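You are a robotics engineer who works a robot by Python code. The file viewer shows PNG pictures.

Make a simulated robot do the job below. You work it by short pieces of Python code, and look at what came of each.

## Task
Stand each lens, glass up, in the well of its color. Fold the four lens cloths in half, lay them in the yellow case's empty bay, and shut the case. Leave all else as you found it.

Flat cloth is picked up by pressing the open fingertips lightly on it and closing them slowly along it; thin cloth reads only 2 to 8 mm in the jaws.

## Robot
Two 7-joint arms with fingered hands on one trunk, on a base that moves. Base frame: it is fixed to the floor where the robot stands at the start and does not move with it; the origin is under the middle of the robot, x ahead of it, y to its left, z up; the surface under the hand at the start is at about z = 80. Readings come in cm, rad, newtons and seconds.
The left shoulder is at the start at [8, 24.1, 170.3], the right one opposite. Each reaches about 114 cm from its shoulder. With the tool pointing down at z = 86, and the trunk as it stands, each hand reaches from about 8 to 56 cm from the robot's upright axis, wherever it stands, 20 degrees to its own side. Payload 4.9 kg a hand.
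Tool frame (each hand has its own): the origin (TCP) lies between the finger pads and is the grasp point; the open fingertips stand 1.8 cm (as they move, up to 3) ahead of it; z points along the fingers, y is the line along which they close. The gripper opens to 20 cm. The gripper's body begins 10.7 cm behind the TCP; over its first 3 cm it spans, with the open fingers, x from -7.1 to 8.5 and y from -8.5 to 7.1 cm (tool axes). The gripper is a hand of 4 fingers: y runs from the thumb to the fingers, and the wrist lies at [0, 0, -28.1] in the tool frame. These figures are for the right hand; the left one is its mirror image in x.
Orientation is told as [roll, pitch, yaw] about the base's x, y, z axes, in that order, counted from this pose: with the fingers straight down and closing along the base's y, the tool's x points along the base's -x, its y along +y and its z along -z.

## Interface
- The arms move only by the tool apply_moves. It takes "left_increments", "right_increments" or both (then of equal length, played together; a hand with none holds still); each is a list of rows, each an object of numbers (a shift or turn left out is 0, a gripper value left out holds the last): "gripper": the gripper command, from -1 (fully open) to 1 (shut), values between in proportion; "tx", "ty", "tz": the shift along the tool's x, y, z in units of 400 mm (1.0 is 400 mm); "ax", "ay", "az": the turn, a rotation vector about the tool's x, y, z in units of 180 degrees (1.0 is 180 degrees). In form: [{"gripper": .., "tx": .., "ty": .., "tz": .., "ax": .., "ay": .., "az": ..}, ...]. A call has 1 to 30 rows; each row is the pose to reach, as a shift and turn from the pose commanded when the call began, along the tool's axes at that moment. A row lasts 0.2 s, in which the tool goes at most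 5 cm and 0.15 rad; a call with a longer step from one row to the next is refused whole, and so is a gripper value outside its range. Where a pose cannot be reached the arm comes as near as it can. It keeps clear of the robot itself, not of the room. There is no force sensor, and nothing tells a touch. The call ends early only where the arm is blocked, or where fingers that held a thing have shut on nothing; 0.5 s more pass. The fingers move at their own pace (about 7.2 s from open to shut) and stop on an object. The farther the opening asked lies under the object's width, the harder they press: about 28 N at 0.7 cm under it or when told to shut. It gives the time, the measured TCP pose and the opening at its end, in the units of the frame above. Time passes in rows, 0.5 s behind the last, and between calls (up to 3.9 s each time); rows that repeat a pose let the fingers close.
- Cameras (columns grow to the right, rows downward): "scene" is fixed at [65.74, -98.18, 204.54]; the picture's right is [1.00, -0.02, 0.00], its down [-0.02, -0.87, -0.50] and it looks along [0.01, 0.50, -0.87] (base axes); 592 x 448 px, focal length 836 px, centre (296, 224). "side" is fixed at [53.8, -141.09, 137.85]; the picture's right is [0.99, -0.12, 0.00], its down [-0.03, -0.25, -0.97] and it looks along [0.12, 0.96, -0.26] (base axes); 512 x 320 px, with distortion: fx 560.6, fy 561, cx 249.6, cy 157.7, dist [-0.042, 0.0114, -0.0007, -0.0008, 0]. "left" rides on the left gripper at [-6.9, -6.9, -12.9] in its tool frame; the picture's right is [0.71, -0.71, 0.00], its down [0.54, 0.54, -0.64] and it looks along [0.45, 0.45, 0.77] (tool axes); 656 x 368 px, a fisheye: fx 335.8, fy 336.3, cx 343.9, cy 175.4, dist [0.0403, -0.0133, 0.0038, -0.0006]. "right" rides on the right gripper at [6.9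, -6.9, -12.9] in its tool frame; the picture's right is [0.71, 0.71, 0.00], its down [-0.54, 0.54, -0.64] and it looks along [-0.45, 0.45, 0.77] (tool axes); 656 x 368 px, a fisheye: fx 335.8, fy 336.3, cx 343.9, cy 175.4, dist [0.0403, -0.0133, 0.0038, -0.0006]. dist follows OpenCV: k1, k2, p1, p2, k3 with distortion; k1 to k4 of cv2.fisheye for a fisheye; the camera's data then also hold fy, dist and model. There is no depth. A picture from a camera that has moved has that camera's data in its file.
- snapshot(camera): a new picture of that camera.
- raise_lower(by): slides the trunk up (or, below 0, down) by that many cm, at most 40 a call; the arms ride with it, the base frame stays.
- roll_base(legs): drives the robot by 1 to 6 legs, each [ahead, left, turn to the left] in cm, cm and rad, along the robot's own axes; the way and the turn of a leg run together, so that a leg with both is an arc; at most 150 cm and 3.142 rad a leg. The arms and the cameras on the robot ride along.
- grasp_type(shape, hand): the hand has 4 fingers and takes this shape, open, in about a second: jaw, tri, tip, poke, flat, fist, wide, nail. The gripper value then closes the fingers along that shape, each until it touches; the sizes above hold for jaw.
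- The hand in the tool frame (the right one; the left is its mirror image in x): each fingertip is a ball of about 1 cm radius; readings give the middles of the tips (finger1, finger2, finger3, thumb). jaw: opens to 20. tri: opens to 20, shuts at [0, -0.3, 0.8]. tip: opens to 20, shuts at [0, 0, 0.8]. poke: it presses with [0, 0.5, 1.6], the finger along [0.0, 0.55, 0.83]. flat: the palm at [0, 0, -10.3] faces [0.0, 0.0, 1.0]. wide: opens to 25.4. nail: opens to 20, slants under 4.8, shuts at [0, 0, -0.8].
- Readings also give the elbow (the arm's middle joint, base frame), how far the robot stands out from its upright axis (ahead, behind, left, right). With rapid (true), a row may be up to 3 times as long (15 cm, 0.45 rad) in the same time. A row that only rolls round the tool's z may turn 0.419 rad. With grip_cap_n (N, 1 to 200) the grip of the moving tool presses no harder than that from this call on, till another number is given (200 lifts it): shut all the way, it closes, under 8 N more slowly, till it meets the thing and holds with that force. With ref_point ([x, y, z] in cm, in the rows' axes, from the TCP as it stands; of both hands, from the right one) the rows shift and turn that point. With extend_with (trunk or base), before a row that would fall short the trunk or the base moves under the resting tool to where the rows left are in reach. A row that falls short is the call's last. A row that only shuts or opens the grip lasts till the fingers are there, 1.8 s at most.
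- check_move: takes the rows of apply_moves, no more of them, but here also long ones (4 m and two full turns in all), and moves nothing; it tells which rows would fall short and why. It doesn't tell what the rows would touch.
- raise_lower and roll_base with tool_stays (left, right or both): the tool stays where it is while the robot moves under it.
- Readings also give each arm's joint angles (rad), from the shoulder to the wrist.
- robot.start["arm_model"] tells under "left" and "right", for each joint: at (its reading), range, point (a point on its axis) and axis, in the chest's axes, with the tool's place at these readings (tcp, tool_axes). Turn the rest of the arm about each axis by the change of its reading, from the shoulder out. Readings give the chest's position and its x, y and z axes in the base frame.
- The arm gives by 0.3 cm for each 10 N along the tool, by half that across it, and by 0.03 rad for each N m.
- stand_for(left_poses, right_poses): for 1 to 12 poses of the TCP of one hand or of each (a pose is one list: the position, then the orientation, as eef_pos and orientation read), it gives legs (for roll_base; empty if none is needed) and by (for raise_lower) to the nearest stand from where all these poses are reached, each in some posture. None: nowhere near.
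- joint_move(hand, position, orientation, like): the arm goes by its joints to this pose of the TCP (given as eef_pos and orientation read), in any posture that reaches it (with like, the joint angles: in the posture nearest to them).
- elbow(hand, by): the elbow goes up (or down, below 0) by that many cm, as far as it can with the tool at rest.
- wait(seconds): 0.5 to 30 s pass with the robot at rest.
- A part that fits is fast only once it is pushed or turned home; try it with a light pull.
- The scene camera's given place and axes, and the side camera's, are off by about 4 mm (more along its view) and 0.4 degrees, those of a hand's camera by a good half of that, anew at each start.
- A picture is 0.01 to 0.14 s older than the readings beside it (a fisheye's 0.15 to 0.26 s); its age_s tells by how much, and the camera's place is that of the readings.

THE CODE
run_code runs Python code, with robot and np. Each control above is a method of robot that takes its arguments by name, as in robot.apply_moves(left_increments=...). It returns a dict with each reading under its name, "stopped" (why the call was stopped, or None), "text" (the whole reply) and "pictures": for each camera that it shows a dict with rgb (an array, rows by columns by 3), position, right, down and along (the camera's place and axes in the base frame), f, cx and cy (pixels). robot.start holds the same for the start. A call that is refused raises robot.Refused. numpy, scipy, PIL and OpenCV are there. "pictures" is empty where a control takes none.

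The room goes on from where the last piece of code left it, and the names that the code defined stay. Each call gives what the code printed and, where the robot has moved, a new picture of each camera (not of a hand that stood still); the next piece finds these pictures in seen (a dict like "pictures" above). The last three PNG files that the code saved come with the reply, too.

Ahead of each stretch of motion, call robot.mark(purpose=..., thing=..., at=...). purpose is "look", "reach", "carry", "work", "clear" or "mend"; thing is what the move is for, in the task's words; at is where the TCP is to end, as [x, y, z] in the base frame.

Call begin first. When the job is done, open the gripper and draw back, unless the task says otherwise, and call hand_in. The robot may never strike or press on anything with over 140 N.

Request:
begin()

```text
The code runs in /workdir/runs/start0.
time_s: 0.0
left_eef_pos: [57.65, -11.5, 116.41]
left_orientation: [0.002, 0.002, 0.0]
left_gripper_width: 19.98
left_shape: jaw
left_fingertips: [[-11.01, -0.05, 0.81], [0.01, 11.0, 0.79], [11.02, 0.01, 0.84], [0.04, -11.01, 0.78]]
left_joint angles: [-1.459, 0.883, 1.442, 1.604, -0.88, -1.689, 1.517]
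left_elbow: [15.9, -10.1, 142.3]
right_eef_pos: [38.3, -44.6, 115.42]
right_orientation: [0.002, 0.002, 0.0]
right_gripper_width: 19.98
right_shape: jaw
right_fingertips: [[10.87, 0.02, 0.74], [-0.02, 10.84, 0.8], [-10.88, 0.06, 0.85], [-0.01, -10.96, 0.78]]
right_joint angles: [-1.18, -0.894, 1.14, 2.246, 0.794, -1.709, -1.19]
right_elbow: [-1.4, -56.8, 140.9]
trunk travel left (down, up): [-72.1, 11.9]
robot x, y, heading: [-0.29, 0.05, 0.001]
stands out: [70.0, 30.0, 33.0, 66.0]
chest position: [0.39, -0.55, 170.26]
chest axes: [[1.0, 0.0, -0.0023], [0.0, 1.0, 0.0032], [0.0023, -0.0032, 1.0]]
at 0 s; pictures: scene, right, left, side
```

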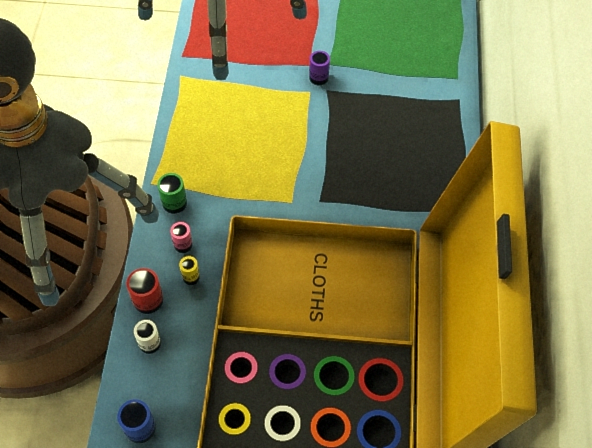

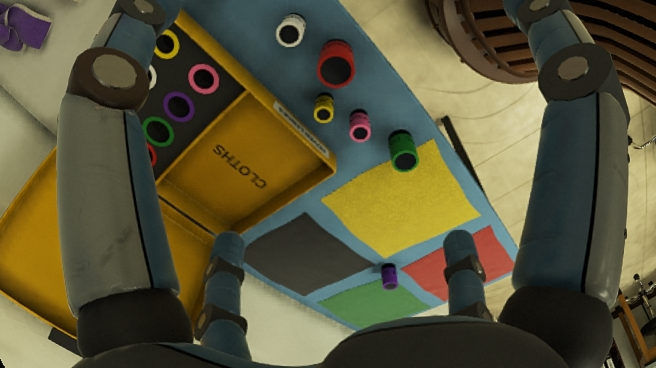

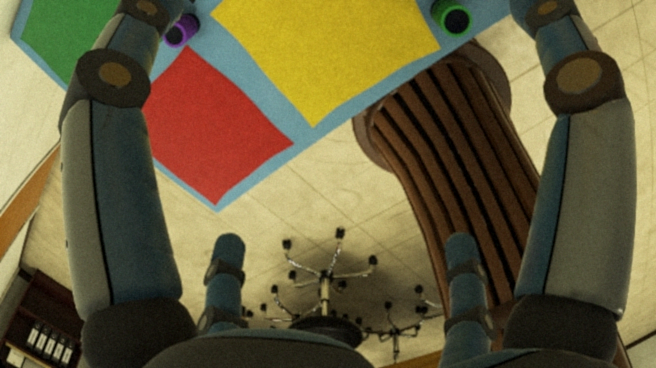

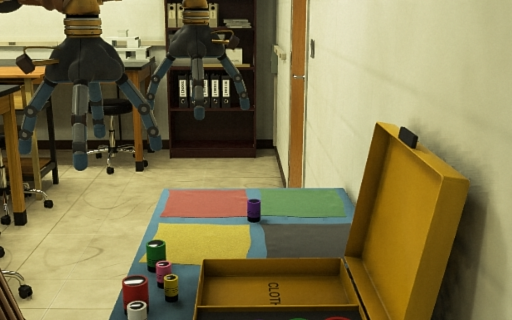

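```python
import numpy as np, cv2, os, json
from PIL import Image
print(robot.start.keys())
for k,v in robot.start.items():
    if k not in('pictures','text'): print(k, v)
P=robot.start['pictures']
for k,p in P.items():
    print(k,{a:b for a,b in p.items() if a!='rgb'})
def save(name,rgb,s=1,box=None):
    im=rgb
    if box is not None:
        im=im[box[1]:box[3],box[0]:box[2]]
    im=cv2.resize(im,None,fx=s,fy=s,interpolation=cv2.INTER_CUBIC)
    Image.fromarray(im).save(name)
save('a.png',P['scene']['rgb'],2.5)
save('b.png',P['right']['rgb'],2.2)
save('c.png',P['side']['rgb'],2.5)
print(os.getcwd(), os.listdir('.'))
```

```text
dict_keys(['stopped', 'text', 'time_s', 'left_eef_pos', 'left_orientation', 'left_gripper_width', 'left_shape', 'left_fingertips', 'left_joint angles', 'left_elbow', 'right_eef_pos', 'right_orientation', 'right_gripper_width', 'right_shape', 'right_fingertips', 'right_joint angles', 'right_elbow', 'trunk travel left (down, up)', 'robot x, y, heading', 'stands out', 'chest position', 'chest axes', 'pictures', 'arm_model'])
stopped None
time_s 0.0
left_eef_pos [57.65, -11.5, 116.41]
left_orientation [0.002, 0.002, 0.0]
left_gripper_width 19.98
left_shape jaw
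left_fingertips [[-11.01, -0.05, 0.81], [0.01, 11.0, 0.79], [11.02, 0.01, 0.84], [0.04, -11.01, 0.78]]
left_joint angles [-1.459, 0.883, 1.442, 1.604, -0.88, -1.689, 1.517]
left_elbow [15.9, -10.1, 142.3]
right_eef_pos [38.3, -44.6, 115.42]
right_orientation [0.002, 0.002, 0.0]
right_gripper_width 19.98
right_shape jaw
right_fingertips [[10.87, 0.02, 0.74], [-0.02, 10.84, 0.8], [-10.88, 0.06, 0.85], [-0.01, -10.96, 0.78]]
right_joint angles [-1.18, -0.894, 1.14, 2.246, 0.794, -1.709, -1.19]
right_elbow [-1.4, -56.8, 140.9]
trunk travel left (down, up) [-72.1, 11.9]
robot x, y, heading [-0.29, 0.05, 0.001]
stands out [70.0, 30.0, 33.0, 66.0]
chest position [0.39, -0.55, 170.26]
chest axes [[1.0, 0.0, -0.0023], [0.0, 1.0, 0.0032], [0.0023, -0.0032, 1.0]]
arm_model {'left': {'at': [-1.45979, 0.88366, 1.44251, 1.60396, -0.88034, -1.69018, 1.51634], 'range': [[-1.8675, 1.8675], [-1.15192, 2.16421], [-2.56563, 2.56563], [0.03491, 2.56563], [-2.86234, 2.86234], [-2.00713, 2.00713], [-3.00197, 3.00197]], 'point': [[7.59, 24.67, 10.99], [7.61, 24.64, -0.05], [8.78, 14.3, -8.52], [15.62, -9.69, -27.87], [29.21, -12.15, -28.86], [57.02, -10.61, -25.44], [57.05, -10.65, -32.44]], 'axis': [[-0.0023, 0.0032, 1.0], [-0.9939, -0.1107, -0.0019], [-0.087, 0.7703, 0.6317], [-0.0593, -0.6369, 0.7686], [-0.991, -0.0549, -0.122], [0.0547, -0.9985, 0.0054], [-0.0032, 0.0052, 1.0]], 'slides': [False, False, False, False, False, False, False], 'tcp': [57.12, -10.76, -53.51], 'tool_axes': [[-1.0, -0.0003, -0.0032], [-0.0002, 1.0, -0.0052], [0.0032, -0.0052, -1.0]]}, 'right': {'at': [-1.17897, -0.89448, 1.14022, 2.24589, 0.79482, -1.70815, -1.19084], 'range': [[-1.8675, 1.8675], [-1.15192, 2.16421], [-2.56563, 2.56563], [0.03491, 2.56563], [-2.86234, 2.86234], [-2.00713, 2.00713], [-3.00197, 3.00197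]], 'point': [[7.58, -23.52, 11.14], [7.61, -23.55, 0.11], [3.63, -33.25, -8.27], [-1.75, -56.31, -29.15], [11.87, -54.06, -30.18], [37.68, -43.72, -26.31], [37.7, -43.75, -33.31]], 'axis': [[0.0023, -0.0032, -1.0], [0.9242, -0.3818, 0.0033], [-0.2964, -0.7228, -0.6243], [0.1669, -0.6828, 0.7113], [0.9193, 0.3685, 0.138], [0.3712, -0.9285, 0.0062], [0.0034, -0.0053, -1.0]], 'slides': [False, False, False, False, False, False, False], 'tcp': [37.77, -43.86, -54.38], 'tool_axes': [[-1.0, -0.0004, -0.0034], [-0.0004, 1.0, -0.0053], [0.0034, -0.0053, -1.0]]}}
scene {'position': array([ 65.74, -98.18, 204.54]), 'right': array([ 0.9998, -0.0178,  0.    ]), 'down': array([-0.0154, -0.8667, -0.4986]), 'along': array([ 0.0089,  0.4985, -0.8668]), 'f': 836.0, 'cx': 296.0, 'cy': 224.0, 'age_s': 0.048}
right {'position': array([ 31.43, -51.6 , 128.37]), 'right': array([-0.7075,  0.7067,  0.0021]), 'down': array([0.5416, 0.5403, 0.6441]), 'along': array([ 0.454 ,  0.4568, -0.765 ]), 'f': 335.8, 'cx': 343.9, 'cy': 175.4, 'fy': 336.3, 'dist': array([ 0.0403, -0.0133,  0.0038, -0.0006]), 'model': 'fisheye', 'age_s': 0.203}
left {'position': array([ 64.61, -18.4 , 129.27]), 'right': array([-0.7067, -0.7075, -0.0015]), 'down': array([-0.5416,  0.5396,  0.6446]), 'along': array([-0.4552,  0.4564, -0.7645]), 'f': 335.8, 'cx': 343.9, 'cy': 175.4, 'fy': 336.3, 'dist': array([ 0.0403, -0.0133,  0.0038, -0.0006]), 'model': 'fisheye', 'age_s': 0.227}
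side {'position': array([  53.8 , -141.09,  137.85]), 'right': array([ 0.9922, -0.1245,  0.    ]), 'down': array([-0.032 , -0.2547, -0.9665]), 'along': array([ 0.1203,  0.959 , -0.2567]), 'f': 560.6, 'cx': 249.6, 'cy': 157.7, 'fy': 561.0, 'dist': array([-0.042 ,  0.0114, -0.0007, -0.0008,  0.    ]), 'model': 'radial', 'age_s': 0.081}
/workdir/runs/start0 ['now.json', '.link', '.new', 'a.png', '.mark', 'c.png', '.shown', 'printed.txt', 'pics', 'b.png']
at 0 s; pictures: a.png, b.png, c.png
```

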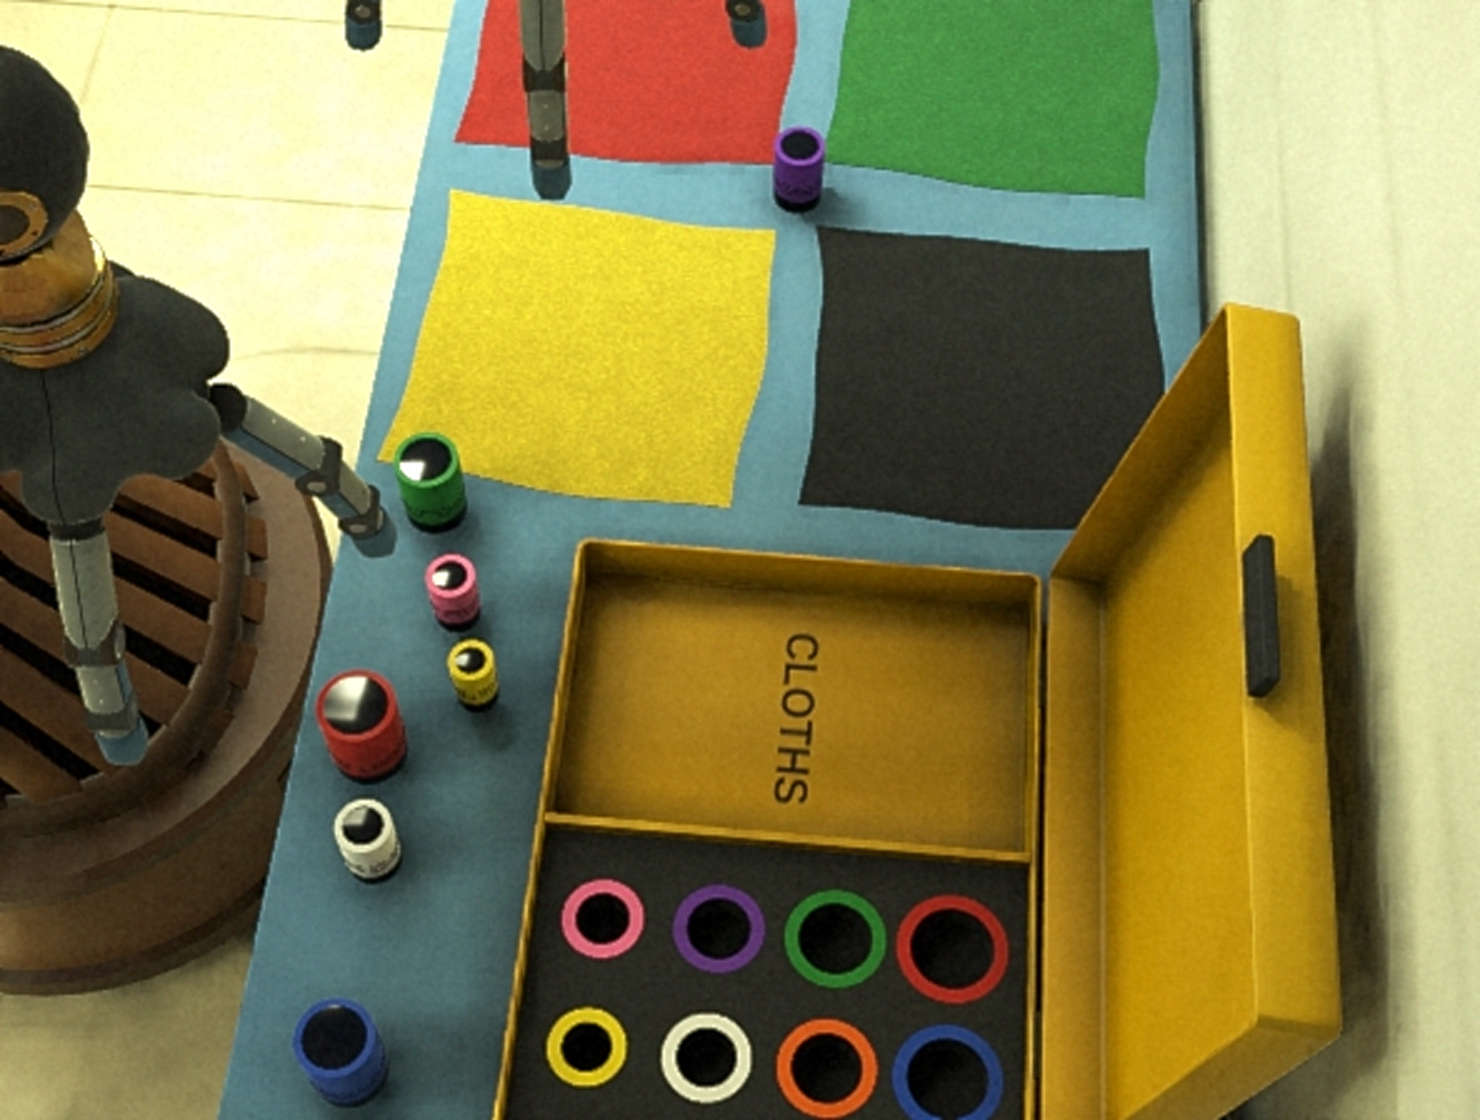

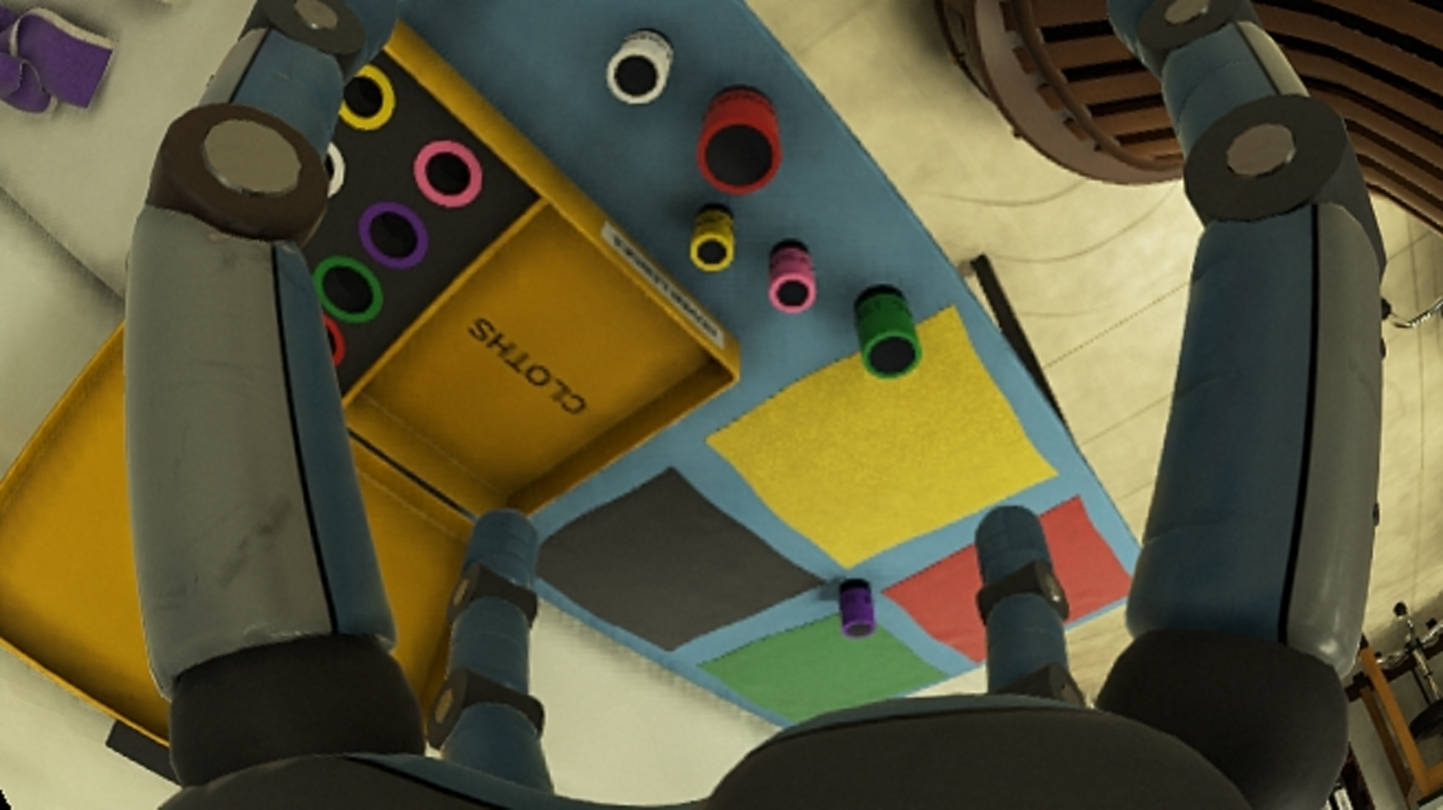

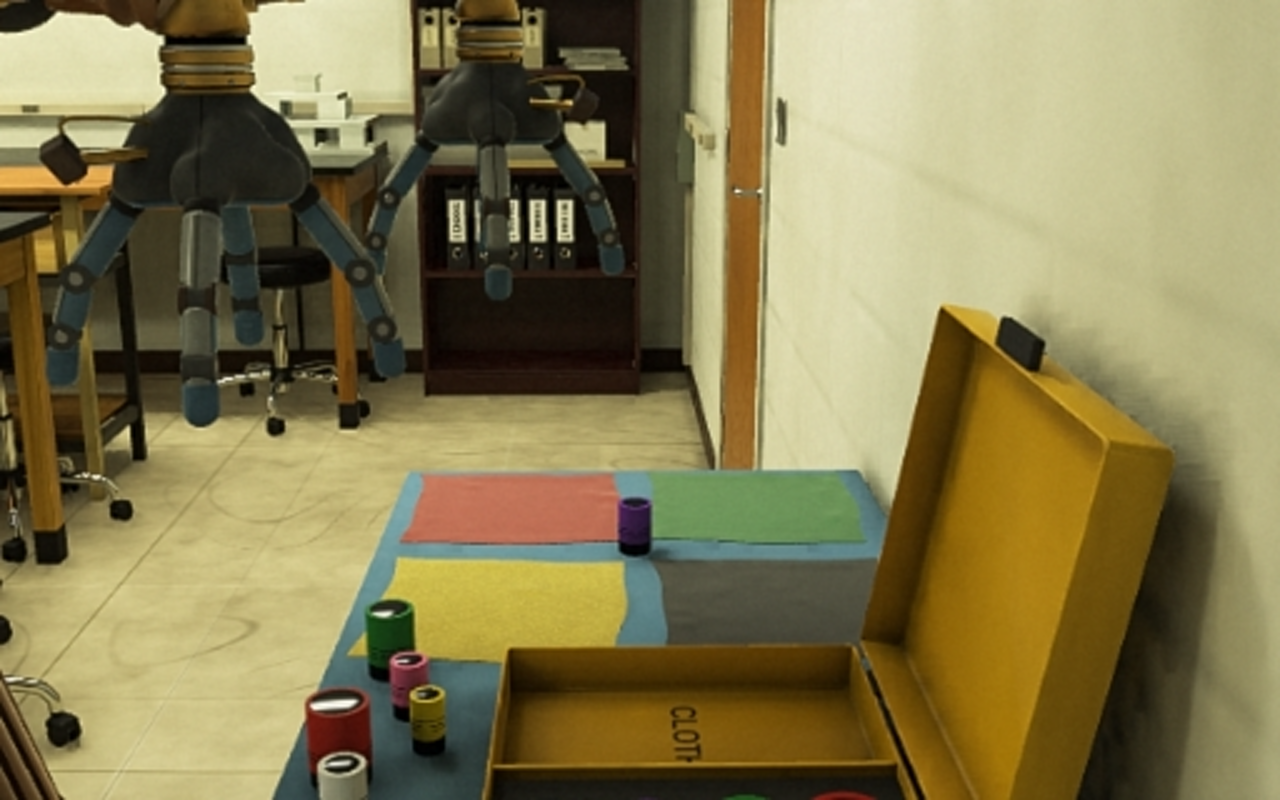

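```python
def ray(p,u,v):
    f=p['f']; fy=p.get('fy',f)
    K=np.array([[f,0,p['cx']],[0,fy,p['cy']],[0,0,1.]])
    m=p.get('model')
    if m=='fisheye':
        xd=(u-p['cx'])/f; yd=(v-p['cy'])/fy
        td=np.hypot(xd,yd); k=p['dist']; th=td
        for i in range(20):
            g=th*(1+k[0]*th**2+k[1]*th**4+k[2]*th**6+k[3]*th**8)-td
            dg=1+3*k[0]*th**2+5*k[1]*th**4+7*k[2]*th**6+9*k[3]*th**8
            th-=g/dg
        s=np.sin(th)/max(td,1e-9)
        d=np.array([xd*s,yd*s,np.cos(th)])
    elif m=='radial':
        x,y=cv2.undistortPoints(np.array([[[u,v]]],float),K,np.array(p['dist']))[0,0]
        d=np.array([x,y,1.])
    else:
        d=np.array([(u-p['cx'])/f,(v-p['cy'])/fy,1.])
    w=d[0]*np.array(p['right'])+d[1]*np.array(p['down'])+d[2]*np.array(p['along'])
    return np.array(p['position'],float), w/np.linalg.norm(w)
def proj(p,X):
    X=np.atleast_2d(np.array(X,float))-np.array(p['position'])
    R=np.array([p['right'],p['down'],p['along']])
    c=X@np.linalg.inv(R)
    f=p['f']; fy=p.get('fy',f); m=p.get('model')
    if m=='fisheye':
        r=np.hypot(c[:,0],c[:,1]); th=np.arctan2(r,c[:,2]); k=p['dist']
        td=th*(1+k[0]*th**2+k[1]*th**4+k[2]*th**6+k[3]*th**8)
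        x=c[:,0]/np.maximum(r,1e-9)*td; y=c[:,1]/np.maximum(r,1e-9)*td
    else:
        x=c[:,0]/c[:,2]; y=c[:,1]/c[:,2]
        if m=='radial':
            k=p['dist']; r2=x*x+y*y; g=1+k[0]*r2+k[1]*r2*r2+k[4]*r2**3
            x,y=x*g+2*k[2]*x*y+k[3]*(r2+2*x*x), y*g+k[2]*(r2+2*y*y)+2*k[3]*x*y
    return np.squeeze(np.stack([x*f+p['cx'],y*fy+p['cy']],1))
def onz(p,u,v,z):
    o,d=ray(p,u,v); return o+d*(z-o[2])/d[2]
def tri(*obs):
    A=np.zeros((3,3));b=np.zeros(3);rs=[]
    for p,u,v in obs:
        o,d=ray(p,u,v); M=np.eye(3)-np.outer(d,d); A+=M;b+=M@o; rs.append((o,M))
    X=np.linalg.solve(A,b)
    return X.round(2),[round(float(np.linalg.norm(M@(X-o))),2) for o,M in rs]
def grid(name,rgb,box,s,step=10,gamma=1.0):
    x0,y0,x1,y1=box
    im=rgb[y0:y1,x0:x1]
    if gamma!=1: im=(255*(im/255.)**gamma).astype(np.uint8)
    im=cv2.resize(im,None,fx=s,fy=s,interpolation=cv2.INTER_CUBIC).copy()
    for x in range((x0//step+1)*step,x1,step):
        X=int((x-x0+.5)*s); cv2.line(im,(X,0),(X,8),(255,255,255),1); cv2.putText(im,str(x),(X-12,20),0,0.38,(255,255,255),1)
    for y in range((y0//step+1)*step,y1,step):
        Y=int((y-y0+.5)*s); cv2.line(im,(0,Y),(8,Y),(255,255,255),1); cv2.putText(im,str(y),(10,Y+4),0,0.38,(255,255,255),1)
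    Image.fromarray(im).save(name)
S0,R0,L0,D0=P['scene'],P['right'],P['left'],P['side']
grid('a.png',S0['rgb'],(100,150,260,448),4,gamma=0.8)
grid('b.png',R0['rgb'],(130,0,440,200),4,gamma=0.7)
save('c.png',L0['rgb'],2.2)
# table height by cloth corners
print(tri((S0,451/2.5,190/2.5),(R0,1058/2.2,473/2.2),(L0,313,127),(D0,397/2.5,559/2.5)))
print(tri((S0,731/2.5,506/2.5),(R0,706/2.2,439/2.2)))
print(tri((S0,801/2.5,503/2.5),(R0,672/2.2,466/2.2)))
print(tri((S0,775/2.5,231/2.5),(R0,847/2.2,568/2.2),(D0,624/2.5,563/2.5)))
print(tri((S0,377/2.5,461/2.5),(R0,953/2.2,305/2.2),(L0,440,48),(D0,348/2.5,655/2.5)))
```

```text
(array([46.46,  6.74, 80.14]), [1.01, 0.21, 0.43, 0.42])
(array([ 66.45, -22.93,  81.74]), [0.29, 0.29])
(array([ 71.29, -22.73,  81.65]), [0.27, 0.27])
(array([70.91,  1.7 , 80.71]), [0.77, 0.39, 0.82])
(array([ 42.62, -17.73,  80.16]), [1.14, 0.36, 0.45, 0.44])
at 0 s; pictures: a.png, b.png, c.png
```

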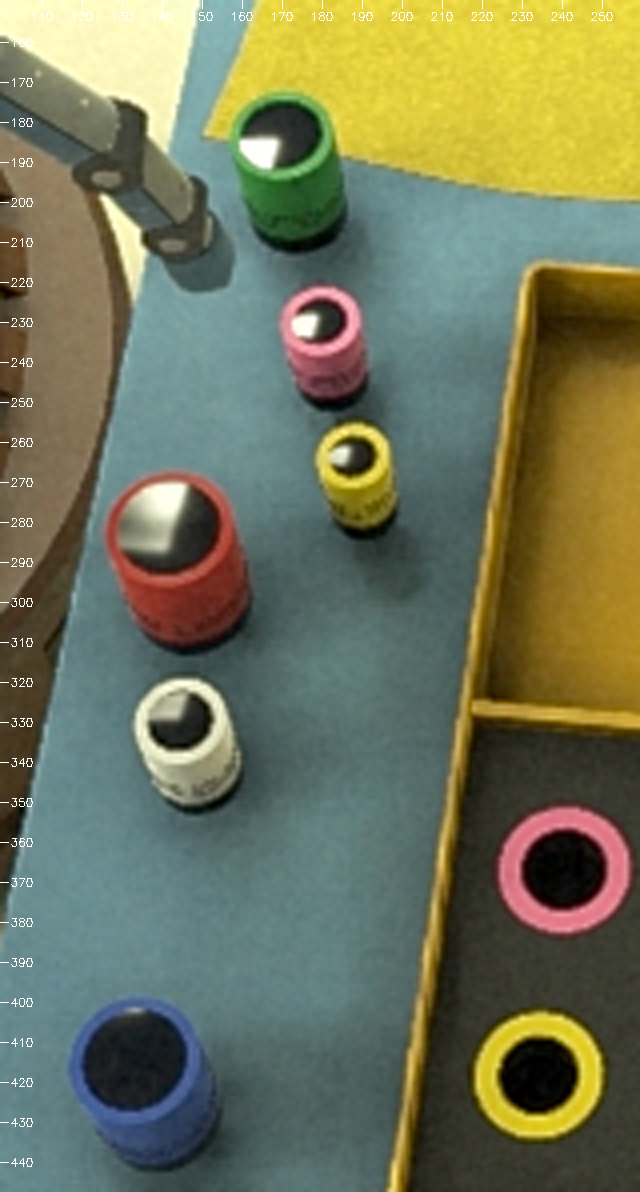

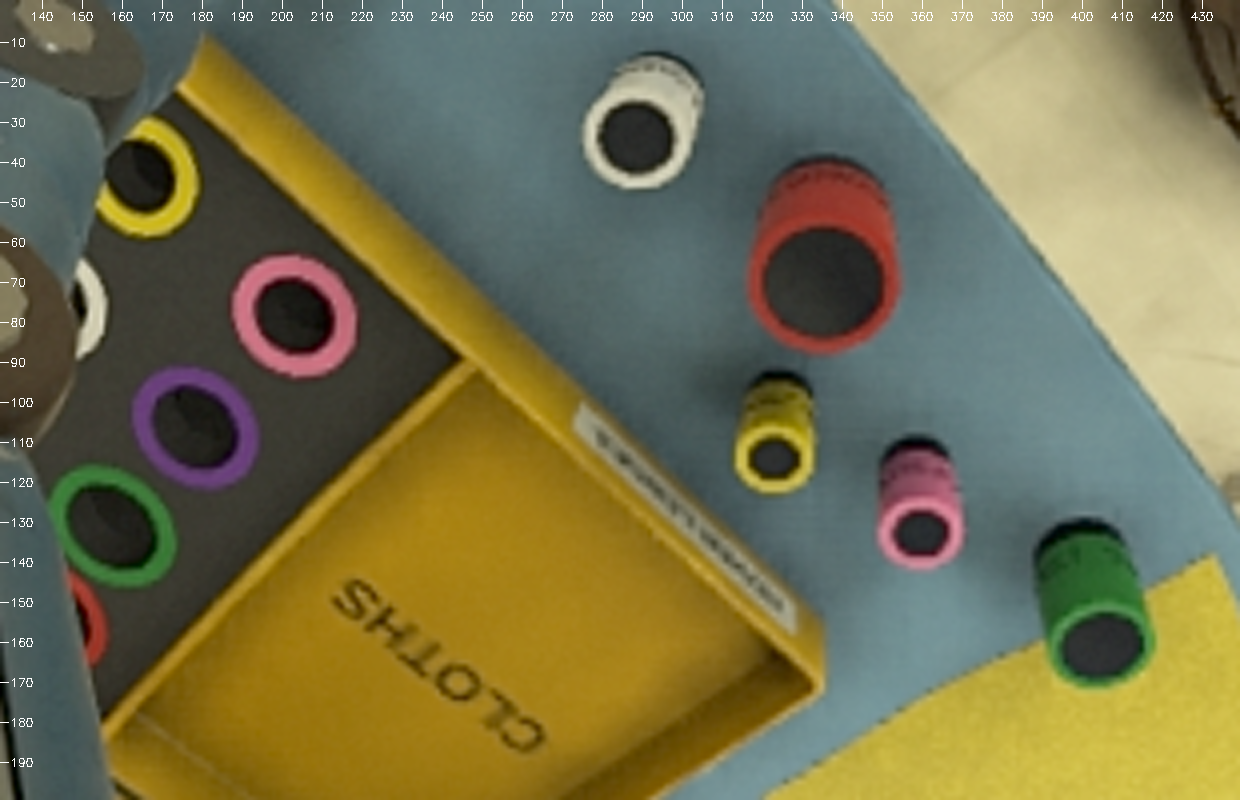

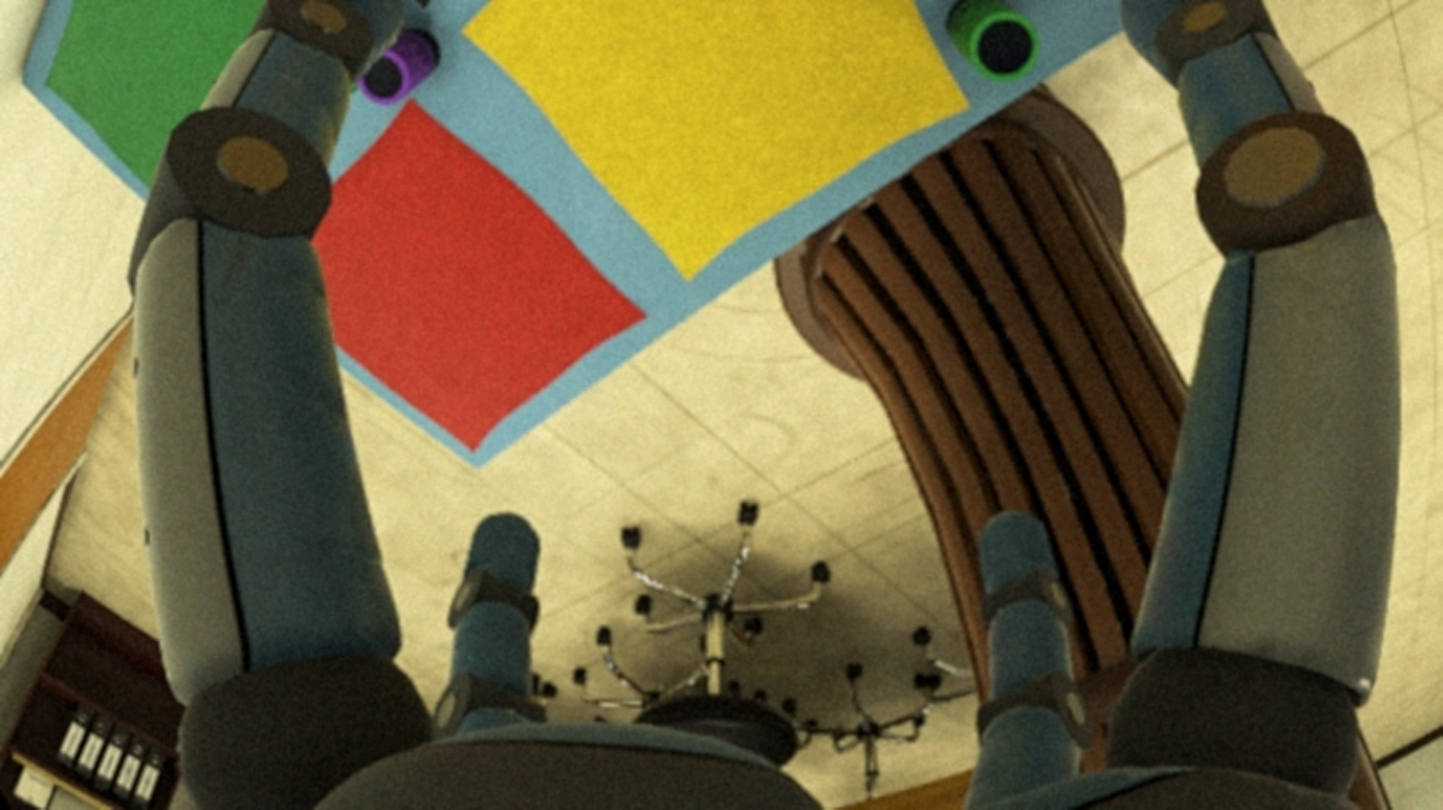

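```python
print('green',tri((S0,170.3,183.5),(R0,404.5,160),(L0,457,21),(D0,156,243.5)))
print('pink',tri((S0,179.5,229.5),(R0,359.5,132),(D0,163.3,263.5)))
print('yellow',tri((S0,187.7,263),(R0,322.7,113.5),(D0,171,277)))
print('red',tri((S0,142,280.5),(R0,335.3,69),(D0,135,280)))
print('white',tri((S0,144.7,329),(R0,288.3,33),(D0,137,305)))
print('purple',tri((S0,319.5,57.5),(R0,390,285),(L0,174,35),(D0,253.7,200.7)))
print('blue',onz(S0,133,414,87))
print('wpink',tri((S0,240.5,367),(R0,203,78)))
print('wyellow',tri((S0,234,418.5),(R0,165,43)))
print('wpurple',tri((S0,287,371),(R0,178,106)))
print('wgreen',tri((S0,334,375),(R0,157.5,130.5)))
print('case FL',tri((S0,232,216),(R0,335,172),(D0,202,259)))
print('case BL',tri((S0,416,230),(D0,342,258)))
print('case div',tri((S0,217,327),(R0,246,90),(D0,195.5,306)))
print('lid top L inner',tri((S0,490,122),(D0,377,122.5)))
print('lid top R inner',tri((S0,503,408),(D0,443,177)))
print('lid top R outer',tri((S0,536,414),(D0,469,181)))
print('handle',tri((S0,503,214),(D0,402,127)),tri((S0,502,278),(D0,416,137)))
print(ray(R0,20,25))
for n,(u,v) in dict(y1=(451,190),y2=(775,231),y3=(731,506),y4=(377,461),k1=(818,226),k2=(1149,249),k3=(801,503),r1=(455,141),g1=(1145,197),g2=(826,163)).items():
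    print(n,onz(S0,u/2.5,v/2.5,80.2).round(1))
for n,(u,v) in dict(r1=(646,316),r2=(474,453),r3=(411,100),g=(47,86),tc=(478,469),tc2=(23,82)).items():
    print(n,onz(L0,u/2.2,v/2.2,80.2).round(1))
for n,(u,v) in dict(r1=(424,475),r2=(613,476),g1=(652,473),g2=(842,474),t1=(410,472),t2=(858,470)).items():
    print(n,onz(D0,u/2.5,v/2.5,80.2).round(1))
grid('a.png',S0['rgb'],(190,100,560,448),3.5,step=20,gamma=0.8)
grid('b.png',D0['rgb'],(100,100,512,320),3.5,step=20,gamma=0.7)
```

```text
green (array([ 46.97, -21.9 ,  86.46]), [0.95, 0.31, 0.37, 0.43])
pink (array([ 48.69, -30.78,  86.  ]), [0.72, 0.25, 0.57])
yellow (array([ 50.32, -36.79,  85.79]), [0.76, 0.28, 0.6])
red (array([ 43.57, -40.69,  87.51]), [0.74, 0.25, 0.54])
white (array([ 44.41, -48.22,  86.31]), [0.79, 0.35, 0.53])
purple (array([72.85,  5.63, 86.17]), [0.96, 0.05, 0.55, 0.51])
blue [ 43.00989566 -61.60388774  87.        ]
wpink (array([ 58.4 , -53.54,  84.77]), [0.47, 0.47])
wyellow (array([ 57.67, -61.27,  84.48]), [0.58, 0.58])
wpurple (array([ 65.37, -54.24,  84.65]), [0.46, 0.46])
wgreen (array([ 72.4 , -54.93,  84.42]), [0.44, 0.44])
case FL (array([ 57.08, -27.82,  85.29]), [0.68, 0.45, 0.53])
case BL (array([ 87.36, -31.13,  84.98]), [0.73, 0.73])
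case div (array([ 55.17, -47.41,  85.02]), [0.71, 0.59, 0.42])
lid top L inner (array([ 93.26, -31.93, 115.28]), [0.67, 0.67])
lid top R inner (array([ 89.28, -70.65, 115.33]), [0.46, 0.46])
lid top R outer (array([ 92.93, -71.22, 114.77]), [0.44, 0.44])
handle (array([ 92.28, -47.42, 117.55]), [0.65, 0.65]) (array([ 91.02, -56.15, 117.72]), [0.77, 0.77])
(array([ 31.43, -51.6 , 128.37]), array([ 0.58857292, -0.5098466 , -0.62740606]))
y1 [45.5  6.3 80.2]
y2 [70.2  1.9 80.2]
y3 [ 66.5 -22.3  80.2]
y4 [ 41.6 -18.2  80.2]
k1 [73.4  2.3 80.2]
k2 [98.2 -0.3 80.2]
k3 [ 71.4 -22.2  80.2]
r1 [45.6 11.2 80.2]
g1 [98.5  4.7 80.2]
g2 [74.3  8.5 80.2]
r1 [47.  12.  80.2]
r2 [49.  36.9 80.2]
r3 [71.8  9.5 80.2]
g [103.5  30.7  80.2]
tc [47.5 38.6 80.2]
tc2 [106.7  32.2  80.2]
r1 [49.5 36.4 80.2]
r2 [74.2 33.  80.2]
g1 [79.4 33.6 80.2]
g2 [104.3  30.   80.2]
t1 [47.7 38.  80.2]
t2 [106.9  31.4  80.2]
at 0 s; pictures: a.png, b.png
```

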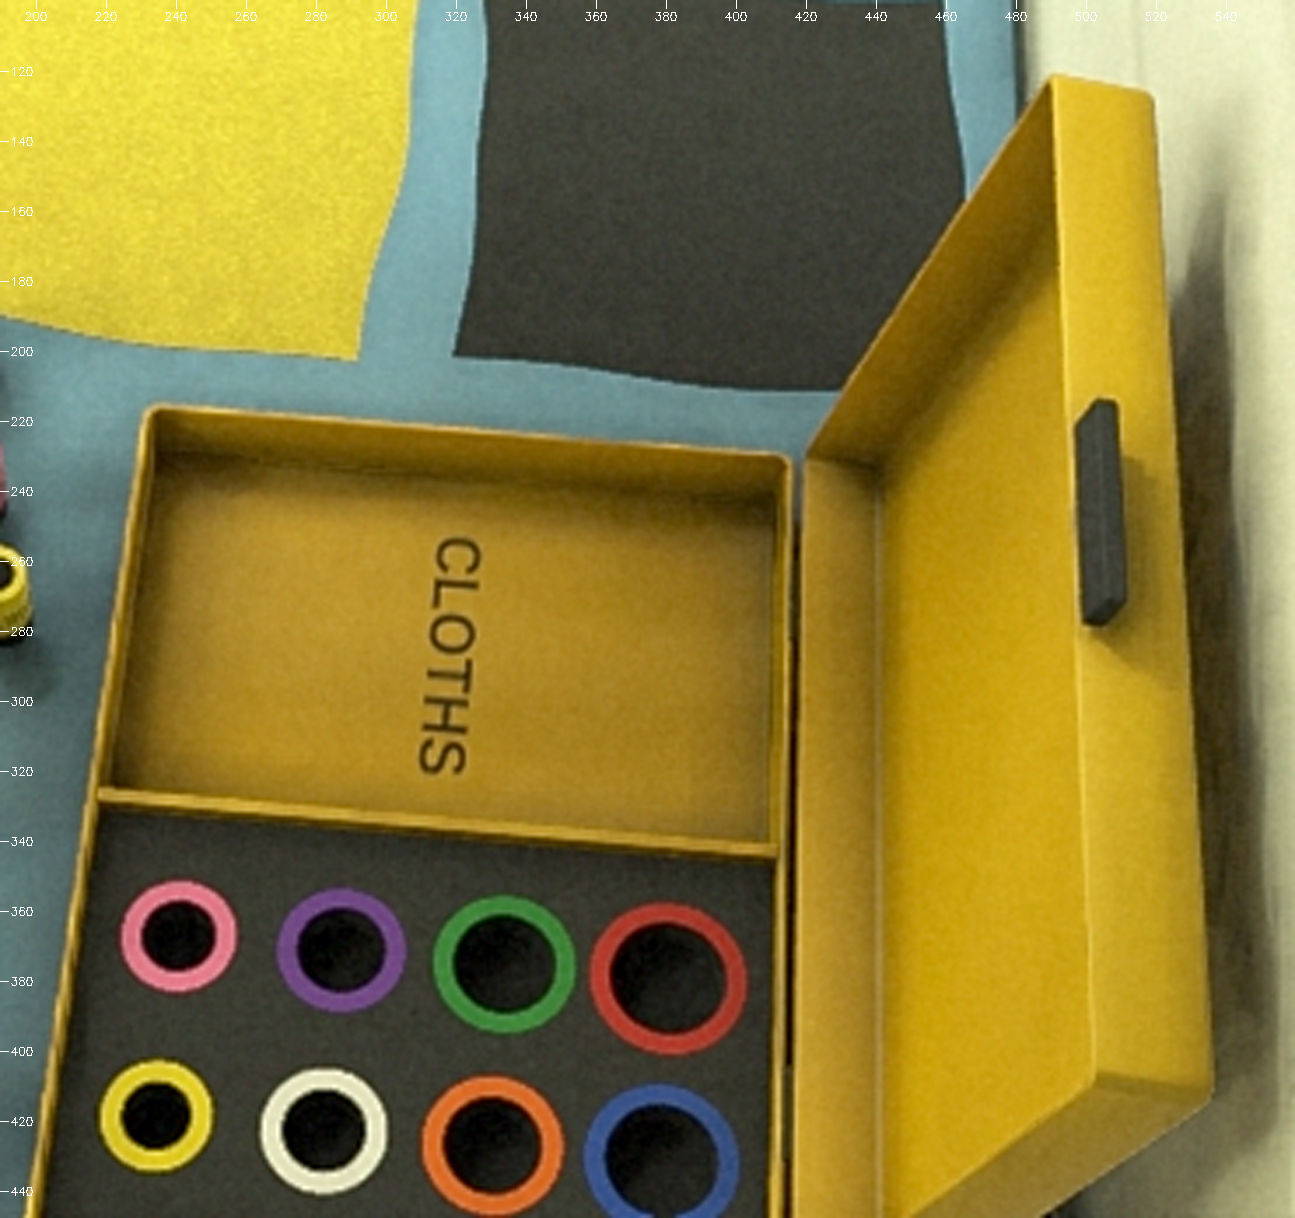

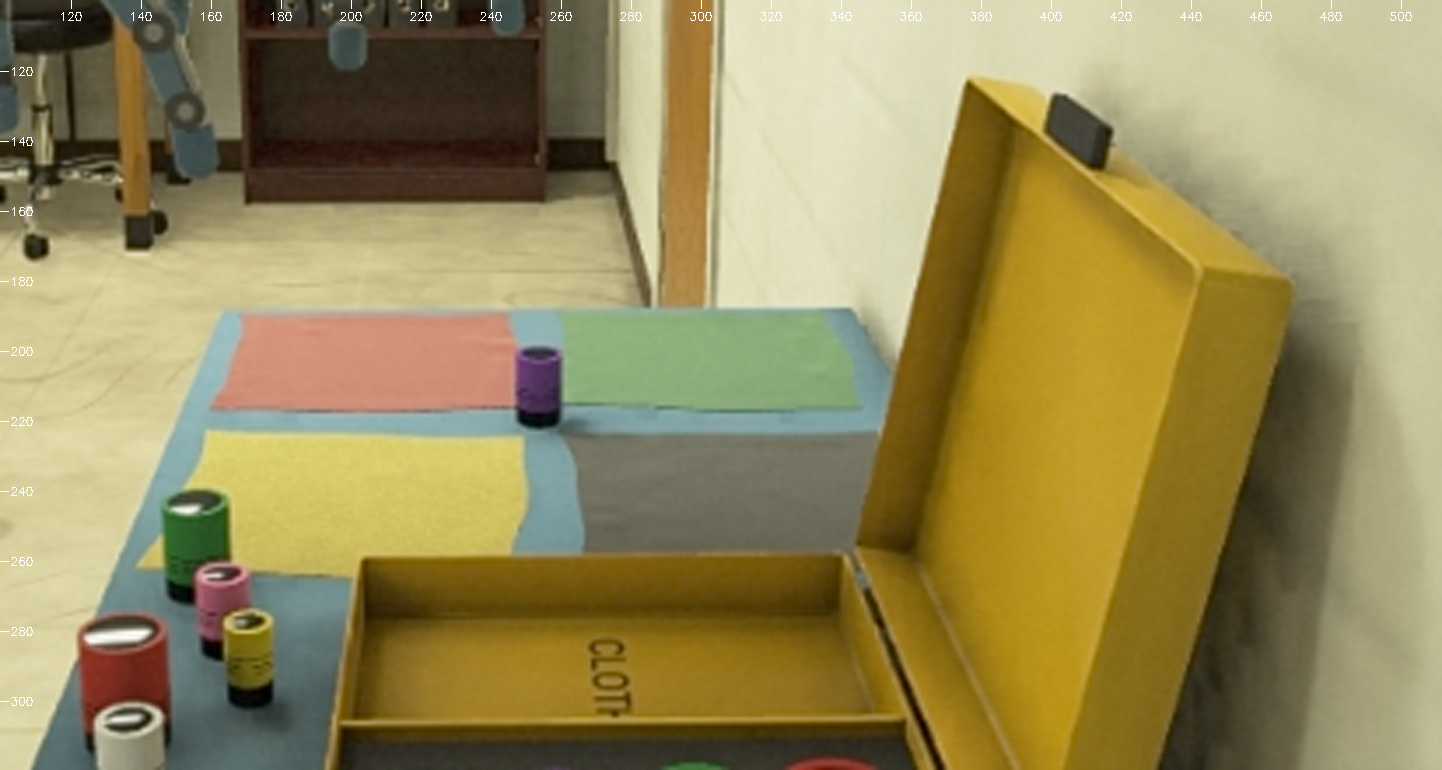

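```python
from scipy.spatial.transform import Rotation as Rot, Slerp
from scipy.optimize import least_squares
RD=np.diag([-1.,1,-1])
def Rof(o): return Rot.from_euler('xyz',o).as_matrix()@RD
def oof(R): return Rot.from_matrix(R@RD).as_euler('xyz')
def Ryaw(deg,pitch=0,roll=0): return Rof(np.radians([roll,pitch,deg]))
ST=dict(robot.start)
def upd(r,show=True):
    global ST
    for k,v in r.items():
        if k!='pictures': ST[k]=v
    if show:
        print('t',r.get('time_s'),'stopped',r.get('stopped'))
        for h in('left','right'):
            if h+'_eef_pos' in r: print(' ',h,r[h+'_eef_pos'],np.degrees(r[h+'_orientation']).round(1),'w',r[h+'_gripper_width'],'q',r[h+'_joint angles'],'elb',r[h+'_elbow'])
        print('  base',r.get('robot x, y, heading'),'chest',r.get('chest position'))
    return r
def pose(h): return np.array(ST[h+'_eef_pos'],float),Rof(ST[h+'_orientation'])
def gval(w): return float(np.clip(1-w/10,-1,1))
def rows_from(h,ps,Rs,ws=None,base=None):
    p0,R0_=base if base is not None else pose(h)
    rows=[]
    for i,(p,R) in enumerate(zip(ps,Rs)):
        t=R0_.T@(np.array(p)-p0)/40; a=Rot.from_matrix(R0_.T@R).as_rotvec()/np.pi
        d=dict(tx=float(t[0]),ty=float(t[1]),tz=float(t[2]),ax=float(a[0]),ay=float(a[1]),az=float(a[2]))
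        if ws is not None and ws[i] is not None: d['gripper']=gval(ws[i])
        rows.append(d)
    return rows
def dense(pts,blend):
    pts=[np.array(p,float) for p in pts]; out=[pts[0]]
    for i in range(1,len(pts)-1):
        a,b,c=pts[i-1],pts[i],pts[i+1]
        bl=blend[i-1] if hasattr(blend,'__len__') else blend
        la,lc=np.linalg.norm(b-a),np.linalg.norm(c-b)
        ra=min(bl,la*(0.5 if i>1 else 0.95)); rc=min(bl,lc*(0.5 if i<len(pts)-2 else 0.95))
        s=b+(a-b)/max(la,1e-9)*ra; e=b+(c-b)/max(lc,1e-9)*rc
        for t in np.linspace(0,1,25): out.append((1-t)**2*s+2*t*(1-t)*b+t*t*e)
    out.append(pts[-1]); out=np.array(out)
    s=np.r_[0,np.cumsum(np.linalg.norm(np.diff(out,axis=0),axis=1))]
    return out,s
def ease(n,a=0.3):
    t=np.linspace(0,1,401); v=np.minimum(1,np.minimum(t,1-t)/a); v=np.sin(v*np.pi/2)+0.08
    c=np.r_[0,np.cumsum((v[1:]+v[:-1])/2)]; c/=c[-1]
    return np.interp(np.arange(1,n+1)/n,t,c)
def plan(h,via,R1=None,n=None,vmax=4.4,blend=6,rspan=(0,1),start=None,nmin=2):
    p0,Ra=start if start is not None else pose(h)
    if R1 is None: R1=Ra
    D,s=dense([p0]+list(via),blend)
    rv=Rot.from_matrix(Ra.T@R1).as_rotvec()
    def mk(n):
        e=ease(n)
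        ps=np.stack([np.interp(e*s[-1],s,D[:,k]) for k in range(3)],1)
        fr=np.clip((e-rspan[0])/(rspan[1]-rspan[0]),0,1)
        return ps,[Ra@Rot.from_rotvec(rv*f).as_matrix() for f in fr],np.diff(np.r_[0,e]).max()*s[-1],np.diff(np.r_[0,fr]).max()*np.linalg.norm(rv)
    if n is None:
        n=nmin
        while True:
            ps,Rs,dm,am=mk(n)
            if dm<=vmax and am<=0.14: break
            n+=1
    ps,Rs,dm,am=mk(n)
    return list(ps),Rs
TH=np.radians(-6.3); E1=np.array([np.cos(TH),np.sin(TH),0]); E2=np.array([-np.sin(TH),np.cos(TH),0]); EZ=np.array([0,0,1.])
def W(u,v,z): return u*E1+v*E2+z*EZ
def UV(p): p=np.array(p); return np.stack([p@E1,p@E2,p[...,2]],-1)
y=np.radians(-51)
ps=[[43.5,-62,87,0,0,y],[43.6,-40.7,87,0,0,y],[47,-22,86,0,0,y],[72.8,5.6,86,0,0,y],[79.5,-55.6,87,0,0,y],[78.6,-63.6,87,0,0,y],[57.7,-61.3,86,0,0,y],[43.6,-40.7,97,0,0,y],[79,-63,97,0,0,y]]
r=robot.stand_for(right_poses=ps); print(r)
```

```text
{'stopped': None, 'text': 'legs: [[30.0, -7.5, 0.0]]\nby: -10.0', 'legs': [[30.0, -7.5, 0.0]], 'by': -10.0, 'pictures': {}}
at 0 s; pictures: scene, side
```

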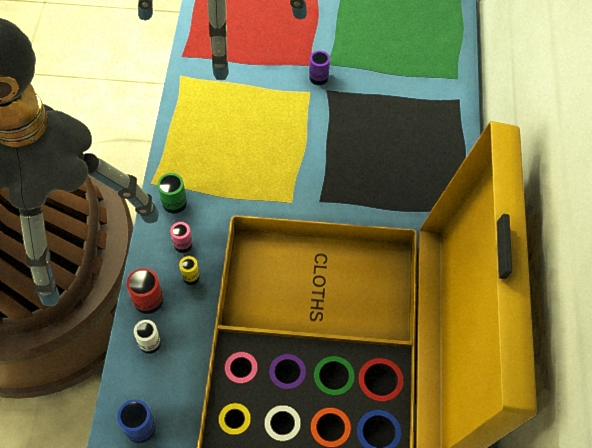

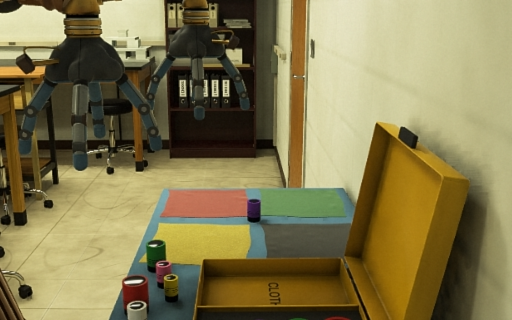

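```python
AM=robot.start['arm_model']
def fk(h,q,chest=None):
    m=AM[h]; R=np.eye(3); t=np.zeros(3); pts=[];axs=[]
    for i in range(7):
        p=np.array(m['point'][i]); a=np.array(m['axis'][i]); a=a/np.linalg.norm(a)
        pts.append(R@p+t); axs.append(R@a)
        Ri=Rot.from_rotvec(a*(q[i]-m['at'][i])).as_matrix()
        t=R@(p-Ri@p)+t; R=R@Ri
    tcp=R@np.array(m['tcp'])+t; Rt=R@np.array(m['tool_axes']).T
    pts=np.array(pts);axs=np.array(axs)
    if chest is not None:
        c,Rc=chest; return Rc@tcp+c,Rc@Rt,pts@Rc.T+c,axs@Rc.T
    return tcp,Rt,pts,axs
def chest_of(x,y,hd,z):
    Rc=Rot.from_euler('z',hd).as_matrix(); return np.array([x,y,z])+Rc@np.array([0.68,-0.6,0]),Rc
def chest_now(): return np.array(ST['chest position']),np.array(ST['chest axes']).T
def ik(h,p,R,chest,q0=None,it=80,marg=0.06):
    m=AM[h]; lo,hi=np.array(m['range']).T; lo=lo+marg;hi=hi-marg
    q=np.array(m['at'] if q0 is None else q0,float)
    for k in range(it):
        t,Rt,pts,axs=fk(h,q,chest)
        e=np.r_[np.array(p)-t,30*Rot.from_matrix(R@Rt.T).as_rotvec()]
        if np.linalg.norm(e)<0.05: break
        J=np.vstack([np.cross(axs,t-pts).T,30*axs.T])
        n=np.linalg.norm(e)
        if n>12: e=e*12/n
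        act=np.ones(7)
        for _ in range(3):
            Ja=J*act; dq=Ja.T@np.linalg.solve(Ja@Ja.T+4*np.eye(6),e)
            bad=((q+dq<lo)&(dq<0)&(q<=lo+1e-6))|((q+dq>hi)&(dq>0)&(q>=hi-1e-6))
            if not bad.any(): break
            act[bad]=0
        q=np.clip(q+dq,lo,hi)
    t,Rt,pts,axs=fk(h,q,chest)
    err=np.linalg.norm(np.r_[np.array(p)-t,30*Rot.from_matrix(R@Rt.T).as_rotvec()])
    return q,err,pts
print(fk('right',ST['right_joint angles'],chest_now())[:2])
for st in[(7,-15,0,150),(7,-18,0,148),(7,-12,-0.11,145)]:
    print(st)
    for p in ps:
        q,e,pts=ik('right',p[:3],Rof(p[3:]),chest_of(*st)); print(p[:3],round(e,2),q.round(2),pts[3].round(0))
```

```text
(array([ 38.04700577, -44.19957864, 115.64653154]), array([[-1.00000801e+00, -7.04084203e-04,  7.15686337e-04],
       [-6.80592839e-04,  1.00001552e+00, -2.64114094e-03],
       [-7.15985373e-04, -2.64027154e-03, -1.00002385e+00]]))
(7, -15, 0, 150)
[43.5, -62, 87] 0.04 [-0.91 -0.67  1.04  2.09  0.57 -1.68 -0.62] [  2. -62. 114.]
[43.6, -40.7, 87] 0.01 [-0.98 -0.55  0.67  2.24  0.34 -1.78 -0.22] [  6. -58. 110.]
[47, -22, 86] 0.02 [-1.27 -0.25  0.63  2.07  0.16 -1.87  0.02] [ 15. -48. 106.]
[72.8, 5.6, 86] 0.02 [-0.96  0.76  0.68  0.89 -0.44 -1.52 -0.23] [ 37. -14. 120.]
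[79.5, -55.6, 87] 11.59 [-1.81 -1.09  1.25  1.67  1.03 -1.09 -0.2 ] [ 28. -76. 128.]
[78.6, -63.6, 87] 9.1 [-1.81 -1.09  1.3   1.55  1.07 -1.13 -0.33] [ 28. -76. 129.]
[57.7, -61.3, 86] 0.01 [-1.43 -0.55  1.46  1.8   0.55 -1.71 -0.6 ] [ 16. -63. 112.]
[43.6, -40.7, 97] 0.05 [-1.29 -0.65  0.94  2.43  0.56 -1.95  0.01] [ 12. -64. 113.]
[79, -63, 97] 8.02 [-1.81 -1.09  1.47  1.65  1.07 -1.34 -0.33] [ 29. -77. 129.]
(7, -18, 0, 148)
[43.5, -62, 87] 0.0 [-0.91 -0.67  1.01  2.16  0.56 -1.74 -0.56] [  2. -65. 112.]
[43.6, -40.7, 87] 0.01 [-1.03 -0.52  0.66  2.28  0.32 -1.85 -0.16] [  8. -60. 108.]
[47, -22, 86] 0.02 [-1.35 -0.2   0.67  2.08  0.14 -1.92  0.05] [ 17. -48. 104.]
[72.8, 5.6, 86] 0.01 [-1.12  1.    1.31  0.83 -0.98 -1.36 -0.38] [ 36. -10. 125.]
[79.5, -55.6, 87] 12.08 [-1.81 -1.09  1.26  1.73  1.02 -1.12 -0.15] [ 28. -79. 127.]
[78.6, -63.6, 87] 9.29 [-1.81 -1.09  1.31  1.61  1.05 -1.17 -0.28] [ 28. -79. 127.]
[57.7, -61.3, 86] 0.01 [-1.44 -0.53  1.44  1.87  0.54 -1.77 -0.54] [ 17. -65. 109.]
[43.6, -40.7, 97] 0.0 [-1.5  -0.72  1.01  2.46  0.64 -1.95  0.22] [ 17. -70. 113.]
[79, -63, 97] 8.54 [-1.81 -1.09  1.48  1.72  1.07 -1.37 -0.27] [ 29. -80. 127.]
(7, -12, -0.11, 145)
[43.5, -62, 87] 0.0 [-1.14 -0.65  1.23  2.11  0.63 -1.8  -0.64] [  2. -61. 109.]
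[43.6, -40.7, 87] 0.0 [-1.16 -0.49  0.86  2.29  0.39 -1.92 -0.28] [  6. -55. 104.]
[47, -22, 86] 0.17 [-1.81 -0.34  1.06  2.14  0.32 -1.95  0.11] [ 18. -49. 102.]
[72.8, 5.6, 86] 0.03 [-1.18  0.92  1.13  0.97 -0.8  -1.51 -0.45] [ 33.  -7. 119.]
[79.5, -55.6, 87] 15.26 [-1.81 -1.09  1.31  1.76  1.02 -1.11 -0.25] [ 22. -75. 124.]
[78.6, -63.6, 87] 13.0 [-1.81 -1.09  1.36  1.65  1.05 -1.15 -0.38] [ 22. -75. 124.]
[57.7, -61.3, 86] 0.01 [-1.67 -0.6   1.62  1.8   0.62 -1.79 -0.6 ] [ 17. -62. 108.]
[43.6, -40.7, 97] 0.0 [-1.63 -0.79  1.18  2.45  0.79 -1.95  0.15] [ 15. -68. 113.]
[79, -63, 97] 12.62 [-1.81 -1.09  1.52  1.75  1.07 -1.33 -0.37] [ 22. -76. 124.]
at 0 s; pictures: none, as the robot has not moved
```

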